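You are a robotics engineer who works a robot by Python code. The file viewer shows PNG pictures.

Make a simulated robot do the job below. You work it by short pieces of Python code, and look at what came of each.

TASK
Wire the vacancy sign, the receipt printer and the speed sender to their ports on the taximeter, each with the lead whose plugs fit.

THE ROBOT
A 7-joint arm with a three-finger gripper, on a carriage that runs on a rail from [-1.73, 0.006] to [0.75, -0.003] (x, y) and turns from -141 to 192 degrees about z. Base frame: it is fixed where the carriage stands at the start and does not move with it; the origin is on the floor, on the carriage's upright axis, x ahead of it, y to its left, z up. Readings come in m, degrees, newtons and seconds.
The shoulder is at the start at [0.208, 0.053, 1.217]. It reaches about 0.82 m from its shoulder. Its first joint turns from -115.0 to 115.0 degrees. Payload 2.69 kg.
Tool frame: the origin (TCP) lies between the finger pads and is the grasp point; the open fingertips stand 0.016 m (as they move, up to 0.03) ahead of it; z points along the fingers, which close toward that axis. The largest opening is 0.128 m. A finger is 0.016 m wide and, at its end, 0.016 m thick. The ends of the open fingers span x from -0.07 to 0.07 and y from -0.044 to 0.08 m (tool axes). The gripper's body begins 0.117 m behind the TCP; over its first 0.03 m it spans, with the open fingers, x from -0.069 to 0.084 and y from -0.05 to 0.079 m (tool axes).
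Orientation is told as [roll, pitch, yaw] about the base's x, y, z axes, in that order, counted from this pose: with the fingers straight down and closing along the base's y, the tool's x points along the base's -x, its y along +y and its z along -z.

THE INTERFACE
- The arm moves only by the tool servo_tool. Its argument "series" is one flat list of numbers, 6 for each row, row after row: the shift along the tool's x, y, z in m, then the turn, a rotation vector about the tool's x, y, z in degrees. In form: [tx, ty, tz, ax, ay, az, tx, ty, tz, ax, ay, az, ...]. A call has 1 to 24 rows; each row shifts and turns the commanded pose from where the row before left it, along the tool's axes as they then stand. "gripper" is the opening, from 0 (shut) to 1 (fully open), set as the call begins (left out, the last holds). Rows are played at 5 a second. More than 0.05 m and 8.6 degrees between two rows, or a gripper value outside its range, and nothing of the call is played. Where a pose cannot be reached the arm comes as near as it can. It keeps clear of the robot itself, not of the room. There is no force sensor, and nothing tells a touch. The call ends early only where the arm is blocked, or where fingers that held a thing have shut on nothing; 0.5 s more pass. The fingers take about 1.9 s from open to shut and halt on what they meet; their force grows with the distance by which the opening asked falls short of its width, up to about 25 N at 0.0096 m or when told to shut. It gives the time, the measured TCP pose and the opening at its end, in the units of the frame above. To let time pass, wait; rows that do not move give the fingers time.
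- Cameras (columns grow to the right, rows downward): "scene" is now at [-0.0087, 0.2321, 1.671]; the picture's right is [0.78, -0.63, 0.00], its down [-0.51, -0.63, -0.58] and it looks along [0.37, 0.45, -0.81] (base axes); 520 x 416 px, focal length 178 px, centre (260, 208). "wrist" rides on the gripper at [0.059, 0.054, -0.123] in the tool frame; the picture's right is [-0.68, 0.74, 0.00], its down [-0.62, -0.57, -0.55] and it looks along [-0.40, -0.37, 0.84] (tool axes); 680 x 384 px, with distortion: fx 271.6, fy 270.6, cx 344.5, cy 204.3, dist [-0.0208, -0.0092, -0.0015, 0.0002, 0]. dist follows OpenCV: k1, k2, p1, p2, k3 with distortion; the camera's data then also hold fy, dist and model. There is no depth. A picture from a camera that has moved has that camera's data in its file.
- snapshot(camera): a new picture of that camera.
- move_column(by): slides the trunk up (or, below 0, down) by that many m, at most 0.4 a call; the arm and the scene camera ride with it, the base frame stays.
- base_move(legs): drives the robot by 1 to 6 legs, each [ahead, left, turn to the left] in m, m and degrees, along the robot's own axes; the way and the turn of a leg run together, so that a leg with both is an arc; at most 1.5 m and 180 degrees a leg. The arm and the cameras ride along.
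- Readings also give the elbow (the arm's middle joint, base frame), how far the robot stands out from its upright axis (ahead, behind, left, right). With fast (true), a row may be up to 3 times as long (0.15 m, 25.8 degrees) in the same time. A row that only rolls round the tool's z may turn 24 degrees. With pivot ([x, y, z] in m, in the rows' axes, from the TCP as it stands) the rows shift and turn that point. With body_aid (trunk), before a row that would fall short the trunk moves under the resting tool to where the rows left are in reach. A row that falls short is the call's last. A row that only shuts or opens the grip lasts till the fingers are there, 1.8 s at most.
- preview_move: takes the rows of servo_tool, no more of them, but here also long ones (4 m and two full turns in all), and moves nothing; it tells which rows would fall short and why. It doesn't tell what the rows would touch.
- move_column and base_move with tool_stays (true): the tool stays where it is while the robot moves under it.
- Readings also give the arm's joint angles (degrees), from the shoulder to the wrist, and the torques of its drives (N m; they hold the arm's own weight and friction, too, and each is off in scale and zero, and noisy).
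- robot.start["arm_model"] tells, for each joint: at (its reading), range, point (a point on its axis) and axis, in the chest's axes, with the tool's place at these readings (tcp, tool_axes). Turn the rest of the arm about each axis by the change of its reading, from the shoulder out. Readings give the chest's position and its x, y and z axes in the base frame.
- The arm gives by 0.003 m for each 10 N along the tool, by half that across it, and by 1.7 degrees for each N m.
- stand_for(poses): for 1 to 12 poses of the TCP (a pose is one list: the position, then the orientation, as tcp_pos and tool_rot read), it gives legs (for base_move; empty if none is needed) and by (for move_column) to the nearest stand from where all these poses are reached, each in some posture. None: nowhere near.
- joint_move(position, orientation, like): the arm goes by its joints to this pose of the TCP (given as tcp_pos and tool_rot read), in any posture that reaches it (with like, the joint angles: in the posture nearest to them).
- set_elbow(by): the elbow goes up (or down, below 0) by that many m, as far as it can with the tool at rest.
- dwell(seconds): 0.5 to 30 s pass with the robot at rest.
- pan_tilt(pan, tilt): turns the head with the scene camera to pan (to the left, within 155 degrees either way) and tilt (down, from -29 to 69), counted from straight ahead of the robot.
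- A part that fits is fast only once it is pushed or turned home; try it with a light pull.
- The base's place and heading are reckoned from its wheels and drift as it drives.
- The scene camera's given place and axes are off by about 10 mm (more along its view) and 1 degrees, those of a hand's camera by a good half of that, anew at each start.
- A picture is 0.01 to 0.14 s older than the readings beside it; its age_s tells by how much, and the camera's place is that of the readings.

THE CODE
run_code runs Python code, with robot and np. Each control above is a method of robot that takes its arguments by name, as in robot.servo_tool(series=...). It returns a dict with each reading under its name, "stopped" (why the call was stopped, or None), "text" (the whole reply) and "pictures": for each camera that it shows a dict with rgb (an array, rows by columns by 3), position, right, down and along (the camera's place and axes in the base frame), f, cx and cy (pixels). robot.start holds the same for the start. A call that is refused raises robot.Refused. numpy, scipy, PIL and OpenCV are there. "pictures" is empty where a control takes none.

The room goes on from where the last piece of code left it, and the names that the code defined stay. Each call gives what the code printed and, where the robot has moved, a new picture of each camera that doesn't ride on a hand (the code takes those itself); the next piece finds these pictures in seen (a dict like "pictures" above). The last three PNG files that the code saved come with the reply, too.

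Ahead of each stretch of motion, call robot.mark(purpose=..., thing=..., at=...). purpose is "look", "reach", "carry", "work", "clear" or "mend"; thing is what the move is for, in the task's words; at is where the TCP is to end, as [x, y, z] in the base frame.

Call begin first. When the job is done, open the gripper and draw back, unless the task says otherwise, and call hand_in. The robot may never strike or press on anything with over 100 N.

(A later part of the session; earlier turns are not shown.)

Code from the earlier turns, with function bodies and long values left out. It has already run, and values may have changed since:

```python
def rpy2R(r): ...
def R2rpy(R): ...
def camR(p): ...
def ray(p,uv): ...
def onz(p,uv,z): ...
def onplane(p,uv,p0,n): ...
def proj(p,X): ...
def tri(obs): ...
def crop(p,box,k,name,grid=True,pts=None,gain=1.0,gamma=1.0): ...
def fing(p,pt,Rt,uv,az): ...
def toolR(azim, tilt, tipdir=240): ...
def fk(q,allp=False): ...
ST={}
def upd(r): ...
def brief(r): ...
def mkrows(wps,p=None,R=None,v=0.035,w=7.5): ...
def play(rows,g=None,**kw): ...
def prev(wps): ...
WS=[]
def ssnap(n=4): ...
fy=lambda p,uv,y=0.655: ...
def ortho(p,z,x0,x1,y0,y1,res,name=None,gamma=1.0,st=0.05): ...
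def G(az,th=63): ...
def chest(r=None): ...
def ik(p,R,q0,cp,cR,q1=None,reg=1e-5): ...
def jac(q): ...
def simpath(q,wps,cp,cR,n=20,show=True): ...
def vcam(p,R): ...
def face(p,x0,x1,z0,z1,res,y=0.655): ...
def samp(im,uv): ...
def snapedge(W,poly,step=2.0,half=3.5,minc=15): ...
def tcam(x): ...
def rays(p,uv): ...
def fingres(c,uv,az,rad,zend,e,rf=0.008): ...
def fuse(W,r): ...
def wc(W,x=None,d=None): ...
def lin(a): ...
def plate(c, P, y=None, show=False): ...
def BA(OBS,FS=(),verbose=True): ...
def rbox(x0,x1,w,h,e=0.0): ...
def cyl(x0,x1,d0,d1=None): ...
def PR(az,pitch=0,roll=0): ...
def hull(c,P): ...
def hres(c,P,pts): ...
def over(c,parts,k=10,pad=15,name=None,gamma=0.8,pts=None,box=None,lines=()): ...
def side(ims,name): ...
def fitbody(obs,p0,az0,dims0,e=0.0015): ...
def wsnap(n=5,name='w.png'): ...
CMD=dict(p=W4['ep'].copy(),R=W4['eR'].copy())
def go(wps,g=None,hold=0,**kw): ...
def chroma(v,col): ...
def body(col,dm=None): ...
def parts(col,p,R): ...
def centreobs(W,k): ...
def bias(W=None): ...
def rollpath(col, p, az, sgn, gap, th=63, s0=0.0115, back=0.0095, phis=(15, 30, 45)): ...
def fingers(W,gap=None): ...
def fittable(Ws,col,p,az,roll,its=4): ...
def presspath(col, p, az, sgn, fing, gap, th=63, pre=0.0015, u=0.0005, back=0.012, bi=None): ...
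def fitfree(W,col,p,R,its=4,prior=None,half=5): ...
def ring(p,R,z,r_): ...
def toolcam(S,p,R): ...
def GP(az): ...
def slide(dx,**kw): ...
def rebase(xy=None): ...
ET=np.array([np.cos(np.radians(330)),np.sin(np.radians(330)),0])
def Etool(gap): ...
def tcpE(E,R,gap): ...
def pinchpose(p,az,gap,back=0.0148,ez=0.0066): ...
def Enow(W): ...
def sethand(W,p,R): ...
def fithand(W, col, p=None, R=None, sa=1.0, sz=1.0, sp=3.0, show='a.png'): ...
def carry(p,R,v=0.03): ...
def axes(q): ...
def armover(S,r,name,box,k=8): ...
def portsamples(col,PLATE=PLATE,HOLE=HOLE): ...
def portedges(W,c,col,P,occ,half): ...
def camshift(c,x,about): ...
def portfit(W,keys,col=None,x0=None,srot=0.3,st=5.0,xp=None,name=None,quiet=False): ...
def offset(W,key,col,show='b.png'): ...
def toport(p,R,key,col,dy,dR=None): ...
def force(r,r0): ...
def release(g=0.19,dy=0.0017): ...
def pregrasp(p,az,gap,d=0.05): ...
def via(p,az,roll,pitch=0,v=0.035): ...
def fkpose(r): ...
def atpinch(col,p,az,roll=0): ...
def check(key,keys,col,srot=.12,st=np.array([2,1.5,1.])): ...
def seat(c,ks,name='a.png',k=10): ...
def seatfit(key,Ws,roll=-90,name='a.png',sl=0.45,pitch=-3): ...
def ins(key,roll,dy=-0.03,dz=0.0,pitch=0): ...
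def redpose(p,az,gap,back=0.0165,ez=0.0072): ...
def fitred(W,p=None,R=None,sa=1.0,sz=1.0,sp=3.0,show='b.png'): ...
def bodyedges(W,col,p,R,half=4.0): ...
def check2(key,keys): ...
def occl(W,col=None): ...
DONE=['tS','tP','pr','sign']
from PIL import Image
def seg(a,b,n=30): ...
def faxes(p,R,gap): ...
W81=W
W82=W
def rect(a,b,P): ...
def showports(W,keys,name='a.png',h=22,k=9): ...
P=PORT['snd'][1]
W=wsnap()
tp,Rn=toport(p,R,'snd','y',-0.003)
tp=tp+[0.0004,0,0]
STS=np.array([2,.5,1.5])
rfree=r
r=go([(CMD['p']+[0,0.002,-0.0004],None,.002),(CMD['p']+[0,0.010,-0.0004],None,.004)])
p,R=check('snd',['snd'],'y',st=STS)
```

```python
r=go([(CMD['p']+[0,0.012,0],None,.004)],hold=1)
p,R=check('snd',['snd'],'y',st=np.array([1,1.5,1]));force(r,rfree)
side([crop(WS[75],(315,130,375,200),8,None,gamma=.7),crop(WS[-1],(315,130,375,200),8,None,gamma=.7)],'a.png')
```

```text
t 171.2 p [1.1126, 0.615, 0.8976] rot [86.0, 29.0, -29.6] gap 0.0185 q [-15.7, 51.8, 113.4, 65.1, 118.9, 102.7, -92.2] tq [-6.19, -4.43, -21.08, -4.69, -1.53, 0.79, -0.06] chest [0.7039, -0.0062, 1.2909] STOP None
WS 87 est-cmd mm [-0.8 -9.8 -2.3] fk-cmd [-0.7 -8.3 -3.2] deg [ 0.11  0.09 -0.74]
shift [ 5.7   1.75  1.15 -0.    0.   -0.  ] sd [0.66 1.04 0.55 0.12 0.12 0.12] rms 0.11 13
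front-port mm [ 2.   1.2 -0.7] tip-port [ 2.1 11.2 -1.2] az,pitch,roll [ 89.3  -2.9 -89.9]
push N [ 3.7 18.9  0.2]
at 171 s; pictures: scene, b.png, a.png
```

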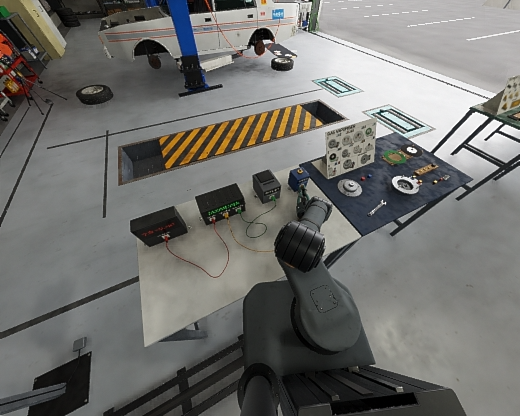

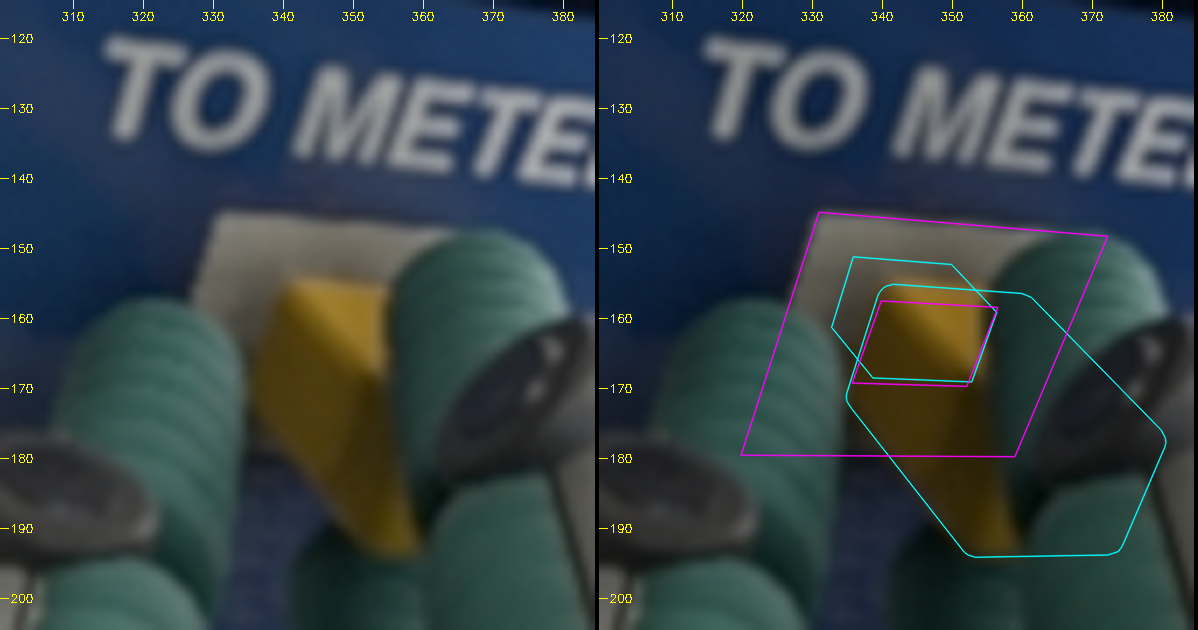

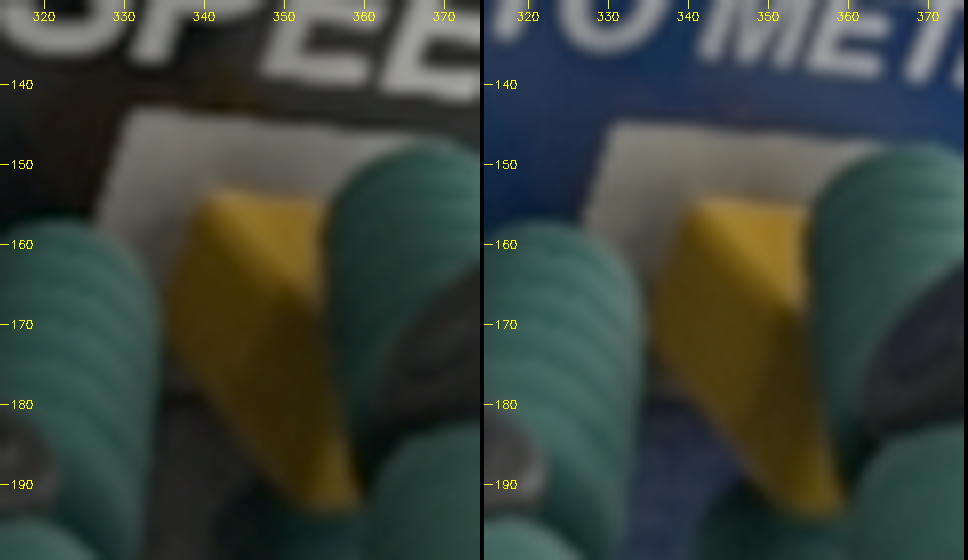

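```python
r=go([(CMD['p']+[0,0.003,0],None,.004)],hold=1)
p,R=check('snd',['snd'],'y',st=np.array([1,1.5,1]));force(r,rfree)
for V in WS[-4:]: print(proj(camshift(wc(V),V['x'],V['ab']),P).round(2))
side([crop(WS[-2],(315,130,375,200),8,None,gamma=.7),crop(WS[-1],(315,130,375,200),8,None,gamma=.7)],'a.png')
```

```text
t 171.7 p [1.1128, 0.6157, 0.8981] rot [86.1, 29.0, -29.7] gap 0.0185 q [-15.6, 51.5, 113.6, 64.8, 119.4, 102.5, -92.0] tq [-6.2, -5.81, -21.32, -5.35, -1.72, 0.62, -0.02] chest [0.7037, -0.0064, 1.2909] STOP None
WS 88 est-cmd mm [ -0.3 -12.4  -3. ] fk-cmd [ -0.2 -11.   -4.3] deg [ 0.14  0.11 -0.9 ]
shift [ 5.46  2.33  1.33 -0.   -0.   -0.  ] sd [0.65 1.02 0.53 0.12 0.12 0.12] rms 0.12 13
front-port mm [ 2.4  2.2 -1.1] tip-port [ 2.5 12.2 -1.6] az,pitch,roll [ 89.1  -2.9 -89.9]
push N [ 4.8 22.1 -0.6]
[340.15 156.91]
[342.79 160.07]
[346.06 163.73]
[346.43 163.96]
at 172 s; pictures: scene, b.png, a.png
```

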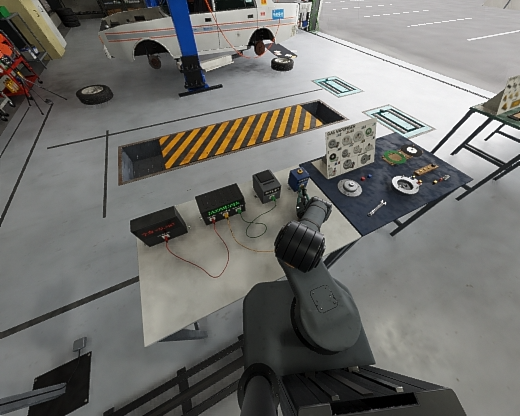

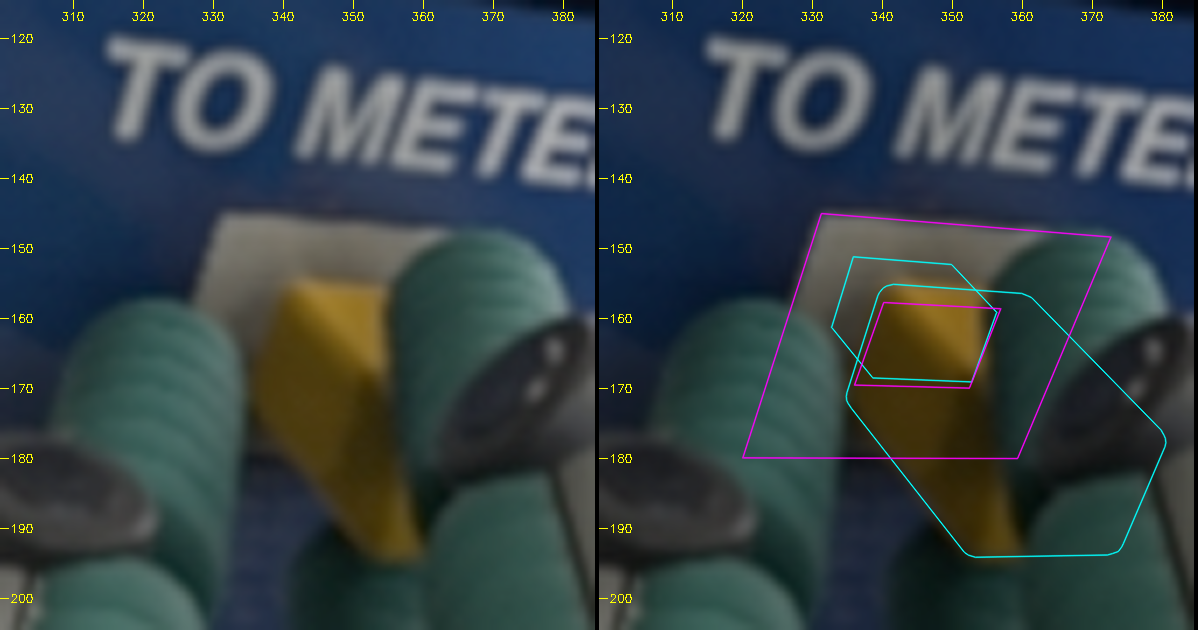

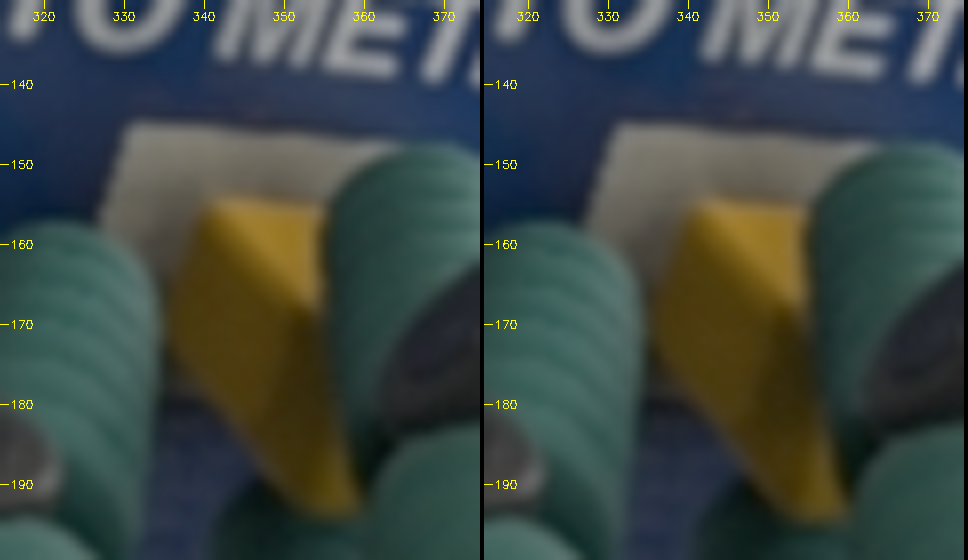

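```python
robot.mark(purpose='work',thing='speed sender lead plug in the speed sender port (light pull)',at=list(CMD['p']+[0,-0.016,0]))
r=go([(CMD['p']+[0,-0.016,0],None,.0055)])
W=wsnap(name=None);portfit(W,['snd'],'y',xp=[4.9,1.5,.4,0,0,0],srot=.12,st=np.array([1,1,1.]));offset(W,'snd','y');force(r,rfree)
print(proj(camshift(wc(W),W['x'],W['ab']),P).round(2))
side([crop(WS[-2],(315,130,375,200),8,None,gamma=.7),crop(WS[-1],(315,130,375,200),8,None,gamma=.7)],'a.png')
```

```text
t 172.6 p [1.1132, 0.6153, 0.8984] rot [85.9, 28.9, -28.6] gap 0.0185 q [-15.4, 52.7, 112.8, 66.0, 116.6, 103.1, -92.6] tq [0.12, 0.23, -15.75, -1.54, 0.02, 1.59, 0.0] chest [0.7059, -0.0012, 1.2917] STOP None
WS 89 est-cmd mm [-0.3  1.6 -0.6] fk-cmd [-0.4  1.8 -0.4] deg [-0.    0.03  0.27]
shift [ 4.44  1.73  0.35 -0.   -0.   -0.  ] sd [0.52 0.83 0.44 0.12 0.12 0.12] rms 0.1 13
front-port mm [ 0.6 -0.   0.2] tip-port [ 0.5  9.9 -0.3] az,pitch,roll [ 90.3  -3.  -90. ]
push N [-0.6 -1.3  1.8]
[346.61 163.93]
at 173 s; pictures: scene, b.png, a.png
```

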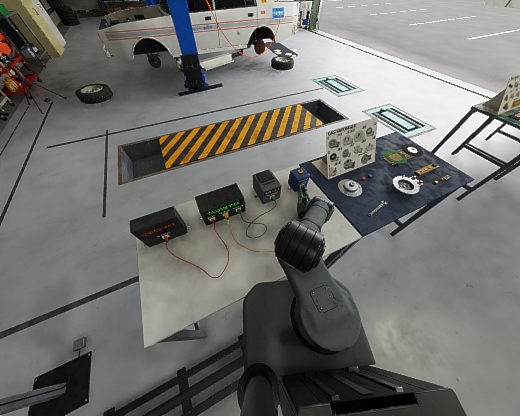

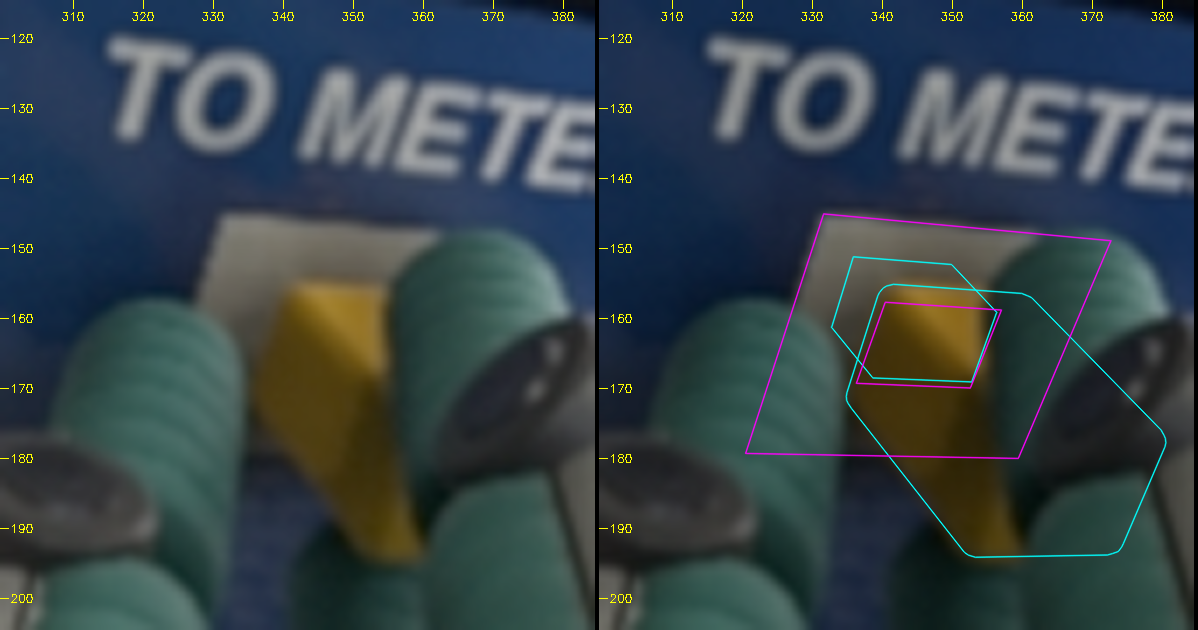

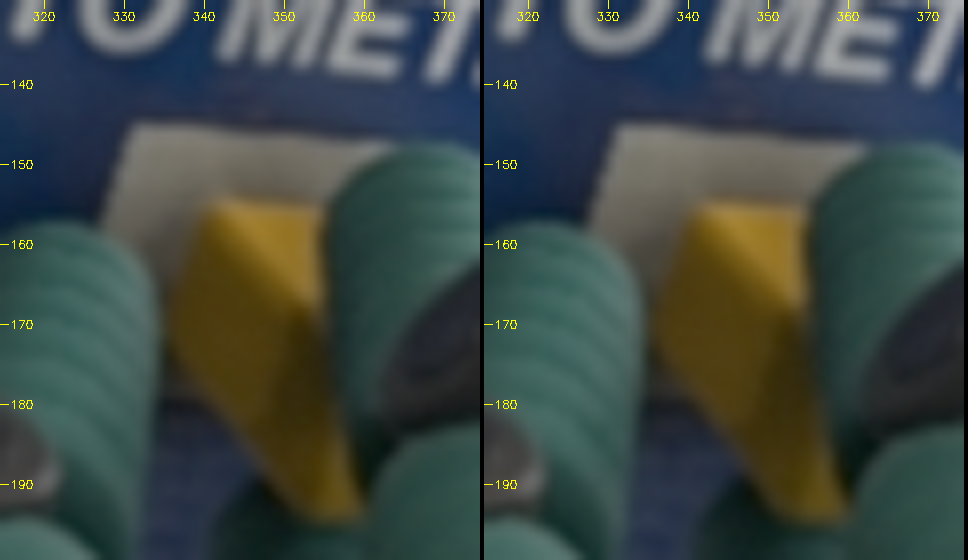

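```python
r=go([(CMD['p']+[0,-0.0015,0],None,.005)])
p,R=check('snd',['snd'],'y',st=np.array([1,1,1.]));force(r,rfree);W=WS[-1]
print(proj(camshift(wc(W),W['x'],W['ab']),P).round(2))
crop(W,(0,0,680,384),1.5,'w.png',gamma=0.85);
```

```text
t 172.9 p [1.1133, 0.6152, 0.8985] rot [85.7, 28.8, -28.6] gap 0.0185 q [-15.4, 52.8, 112.7, 66.1, 116.4, 103.0, -92.6] tq [0.04, 1.6, -15.43, -1.35, 0.27, 2.1, -0.07] chest [0.7057, -0.0011, 1.2916] STOP None
WS 90 est-cmd mm [-0.3  3.1 -0.5] fk-cmd [-0.5  3.3 -0.4] deg [-0.14  0.02  0.38]
shift [ 4.54  1.7   0.4   0.   -0.    0.  ] sd [0.55 0.8  0.42 0.12 0.12 0.12] rms 0.11 10
front-port mm [ 0.5 -0.1  0.3] tip-port [ 0.4  9.9 -0.3] az,pitch,roll [ 90.4  -3.1 -90. ]
push N [-2.1 -5.7  4.2]
[346.64 163.94]
at 173 s; pictures: scene, b.png, w.png
```

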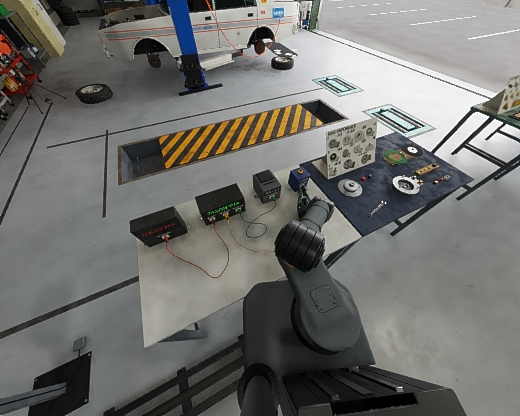

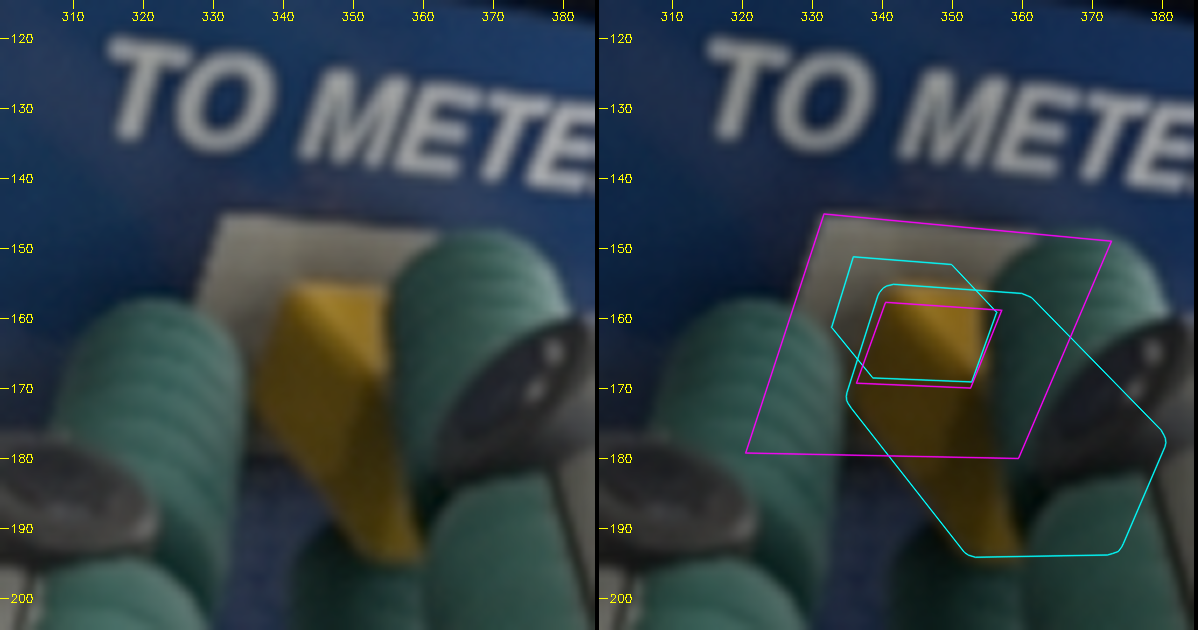

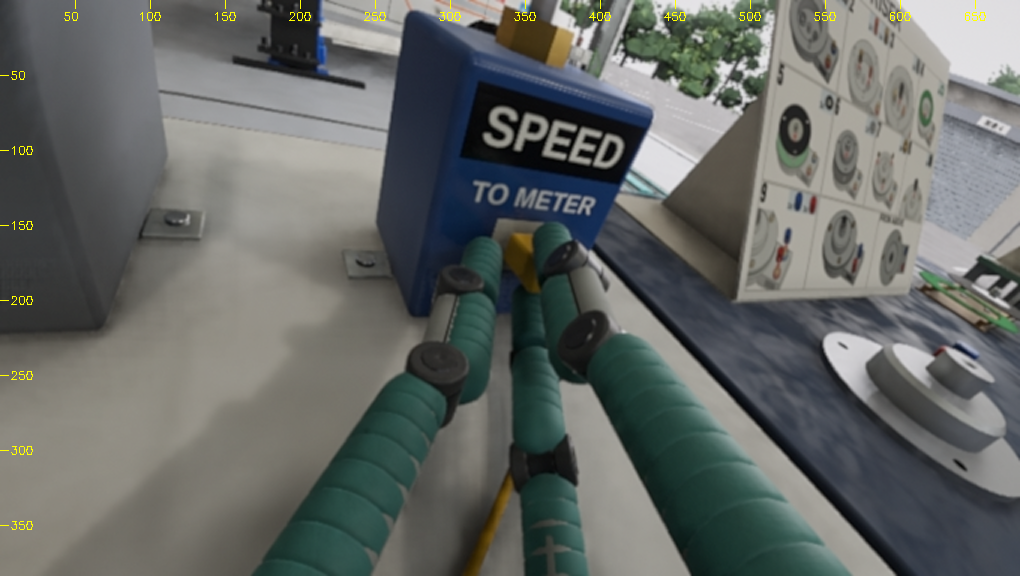

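```python
DONE.append('snd')
p0=CMD['p']+[0,.0028,0];R=CMD['R'];top=R@ET;z=R[:,2]
rel=[(p0,R),(p0,R),(p0-z*0.016+top*0.003,R,.008),(p0-z*0.04+top*0.008+[0,0,0.012],R,.015)]
wp=rel+[via([1.085,0.565,0.95],98,-77),via([1.055,0.48,0.99],112,-57)]
simpath(ST['r']['joint angles'],wp,*chest())
robot.mark(purpose='clear',thing='speed sender lead plug in the speed sender port',at=list(wp[-1][0]))
r=go(wp[:5],g=0.21)
Wa=wsnap(name='a.png')
if not r['stopped']:
    r=go([(wp[5][0],wp[5][1],0.018)],g=1.0)
    Wb=wsnap()
```

```text
[1.113 0.615 0.898] [-16.  53. 113.  66. 117. 103. -93.] margin 42
[1.113 0.615 0.898] [-16.  53. 113.  66. 117. 103. -93.] margin 42
[1.103 0.602 0.899] [-18.  57. 112.  70. 113. 107. -96.] margin 42
[1.088 0.583 0.913] [ -22.   65.  109.   78.  107.  112. -102.] margin 43
[1.067 0.54  0.955] [-20.  75.  98.  96.  87. 112. -96.] margin 47
[1.047 0.453 1.002] [ -1.  75.  80. 115.  64.  90. -72.] margin 32
t 175.4 p [1.0688, 0.5423, 0.9542] rot [82.3, 41.2, -23.5] gap 0.027 q [-19.4, 74.0, 97.7, 95.9, 87.2, 111.9, -96.5] tq [-0.52, -0.29, -14.01, 0.07, -0.46, 1.15, 0.03] chest [0.7046, -0.0023, 1.291] STOP None
WS 91 est-cmd mm [ 0.7  1.8 -0.5] fk-cmd [ 0.7  1.9 -0.3] deg [-0.08 -0.22  0.03]
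t 177.0 p [1.0456, 0.452, 1.0006] rot [63.2, 56.9, -24.1] gap 0.1279 q [-1.2, 75.2, 80.5, 114.4, 63.9, 89.8, -72.1] tq [-0.95, -0.28, -13.33, 1.07, -0.53, 1.29, -0.05] chest [0.7048, -0.0025, 1.291] STOP None
WS 92 est-cmd mm [-0.9 -0.1 -1.1] fk-cmd [-0.9  0.3 -0.9] deg [ 0.03 -0.17  0.1 ]
at 177 s; pictures: scene, a.png, w.png
```

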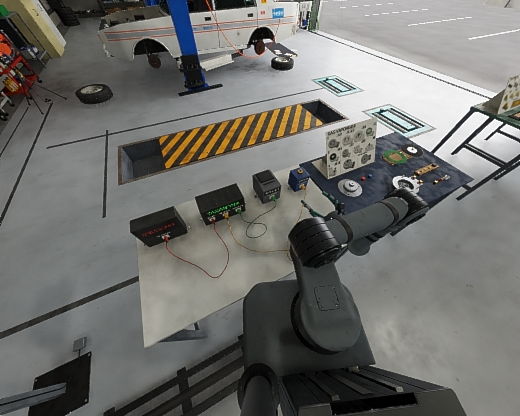

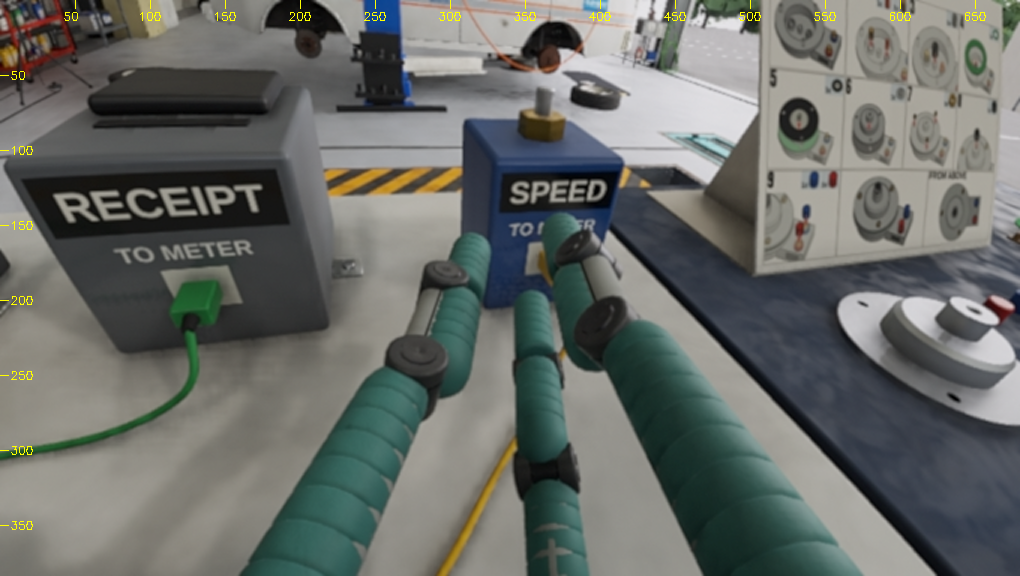

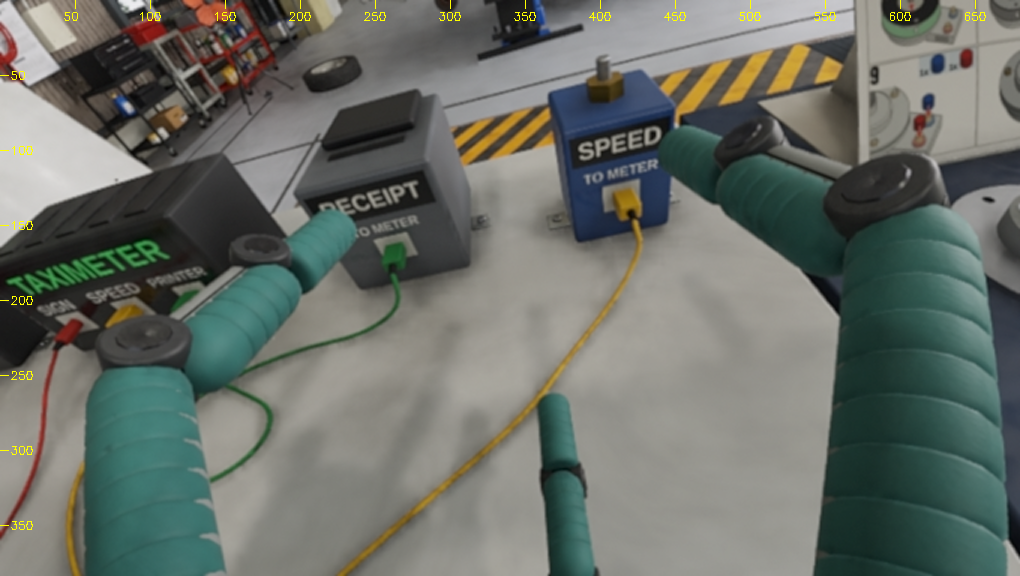

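```python
portfit(Wb,['snd','pr'],None,srot=.2,xp=[4,1,.3,0,0,0],st=np.array([3,3,.6]))
portfit(Wa,['snd','pr'],None,srot=.2,xp=[4,1,.3,0,0,0],st=np.array([3,3,.6]))
portfit(W81,['sign','tS','tV','tP'],'y',srot=.2,xp=[2,0,.3,0,0,0],st=np.array([3,3,.6]))
for key,Ws,nm in (('snd',[Wb],'a.png'),('pr',[Wa,Wb],None),('tV',[W81,W82],'b.png'),('tP',[W81,W82],None),('tS',[W81,W82],None),('sign',[W81],None)):
    try: seatfit(key,Ws,name=nm)
    except Exception as e: print(key,'fit failed',e)
S=ssnap()
Image.fromarray(S['rgb']).crop((115,140,395,350)).resize((1260,945),Image.BICUBIC).save('c.png')
```

```text
shift [ 4.98 -4.88  2.92  0.36  0.02  0.06] sd [0.78 1.1  1.56 0.53 0.14 0.18] rms 0.16 41
shift [ 1.72 -3.42  3.52  0.09 -0.09 -0.02] sd [0.45 0.37 0.39 0.22 0.12 0.17] rms 0.18 54
shift [ 1.8  -0.16  0.32  0.   -0.03  0.11] sd [0.44 0.38 0.44 0.14 0.07 0.1 ] rms 0.11 130
plate shift [ 0.2 -0. ] 38
snd front-port [ 0.2 -0.6  0.1  3.2 -0.8  0.7] sd [0.4 1.3 0.5 1.9 3.2 2.8]
plate shift [-0. -0.] 40
plate shift [ 0.9 -0.1] 36
pr front-port [ 0.2 -0.8  0.1  0.8  0.8  0.4] sd [0.3 0.8 0.4 1.2 1.7 2.2]
plate shift [ 0.  -0.1] 39
plate shift [ 0.1 -0.1] 24
tV front-port [-0.  -1.2  0.2  1.2 -0.8  2.3] sd [0.3 0.6 0.4 1.5 1.7 2.6]
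plate shift [ 0. -0.] 39
plate shift [0.2 0. ] 28
tP front-port [ 0.  -1.5  0.2  2.  -1.2  0.9] sd [0.3 0.6 0.3 1.5 1.4 2.3]
plate shift [0.  0.1] 46
plate shift [ 0.8 -0.2] 33
tS front-port [ 0.  -0.8  0.1  2.  -1.6  0.1] sd [0.4 1.2 0.4 2.1 2.2 3. ]
plate shift [ 0.4 -0.1] 42
sign front-port [-0.  -0.7  0.1  0.  -0.3 -0.1] sd [0.4 2.1 0.4 3.4 2.9 3. ]
at 177 s; pictures: a.png, b.png, c.png
```

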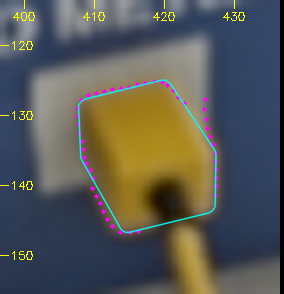

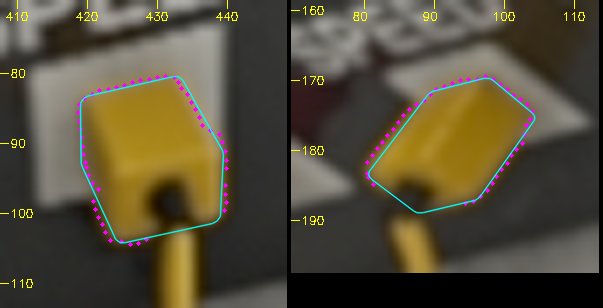

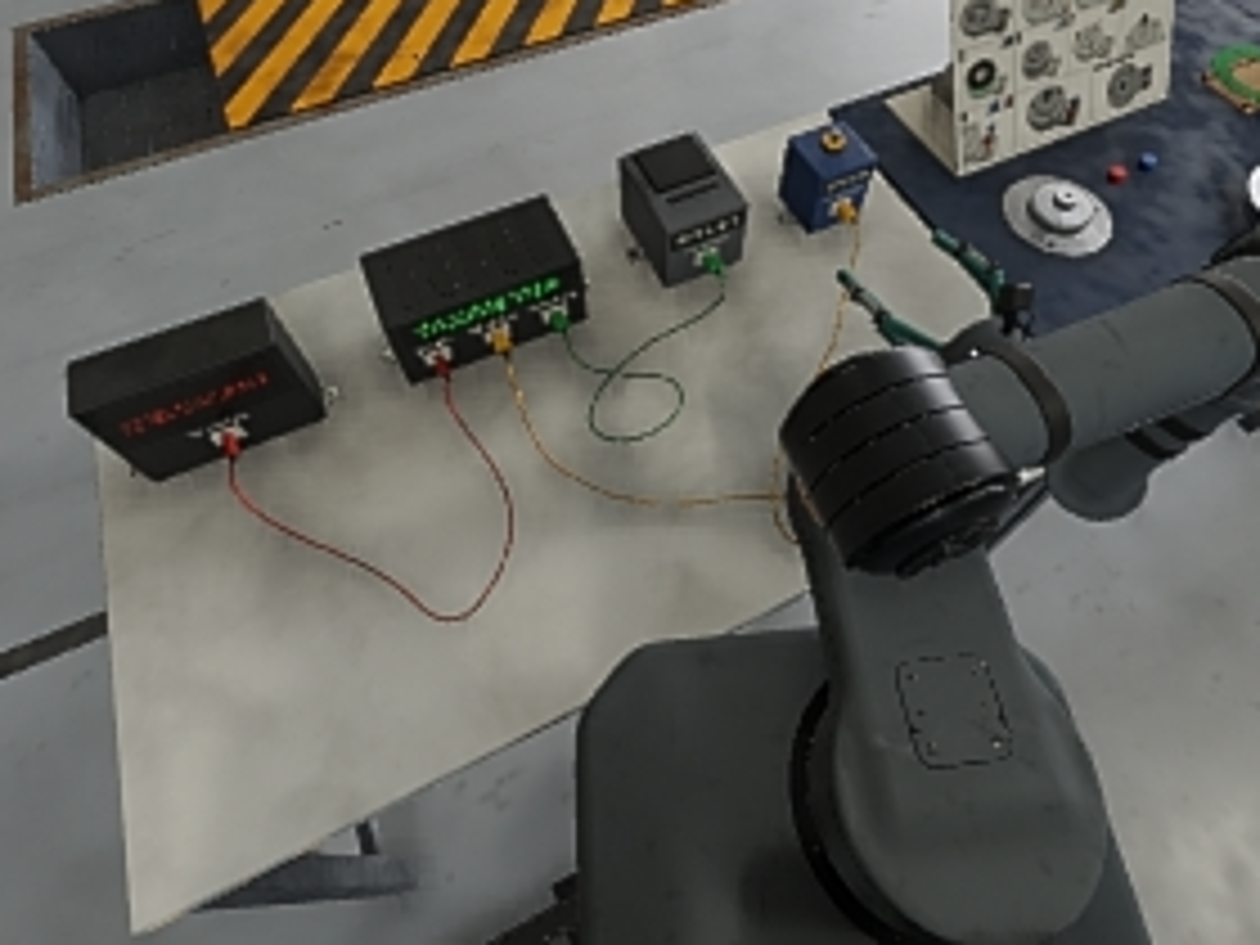

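Request:
hand_in()

```text
Handed in.
```

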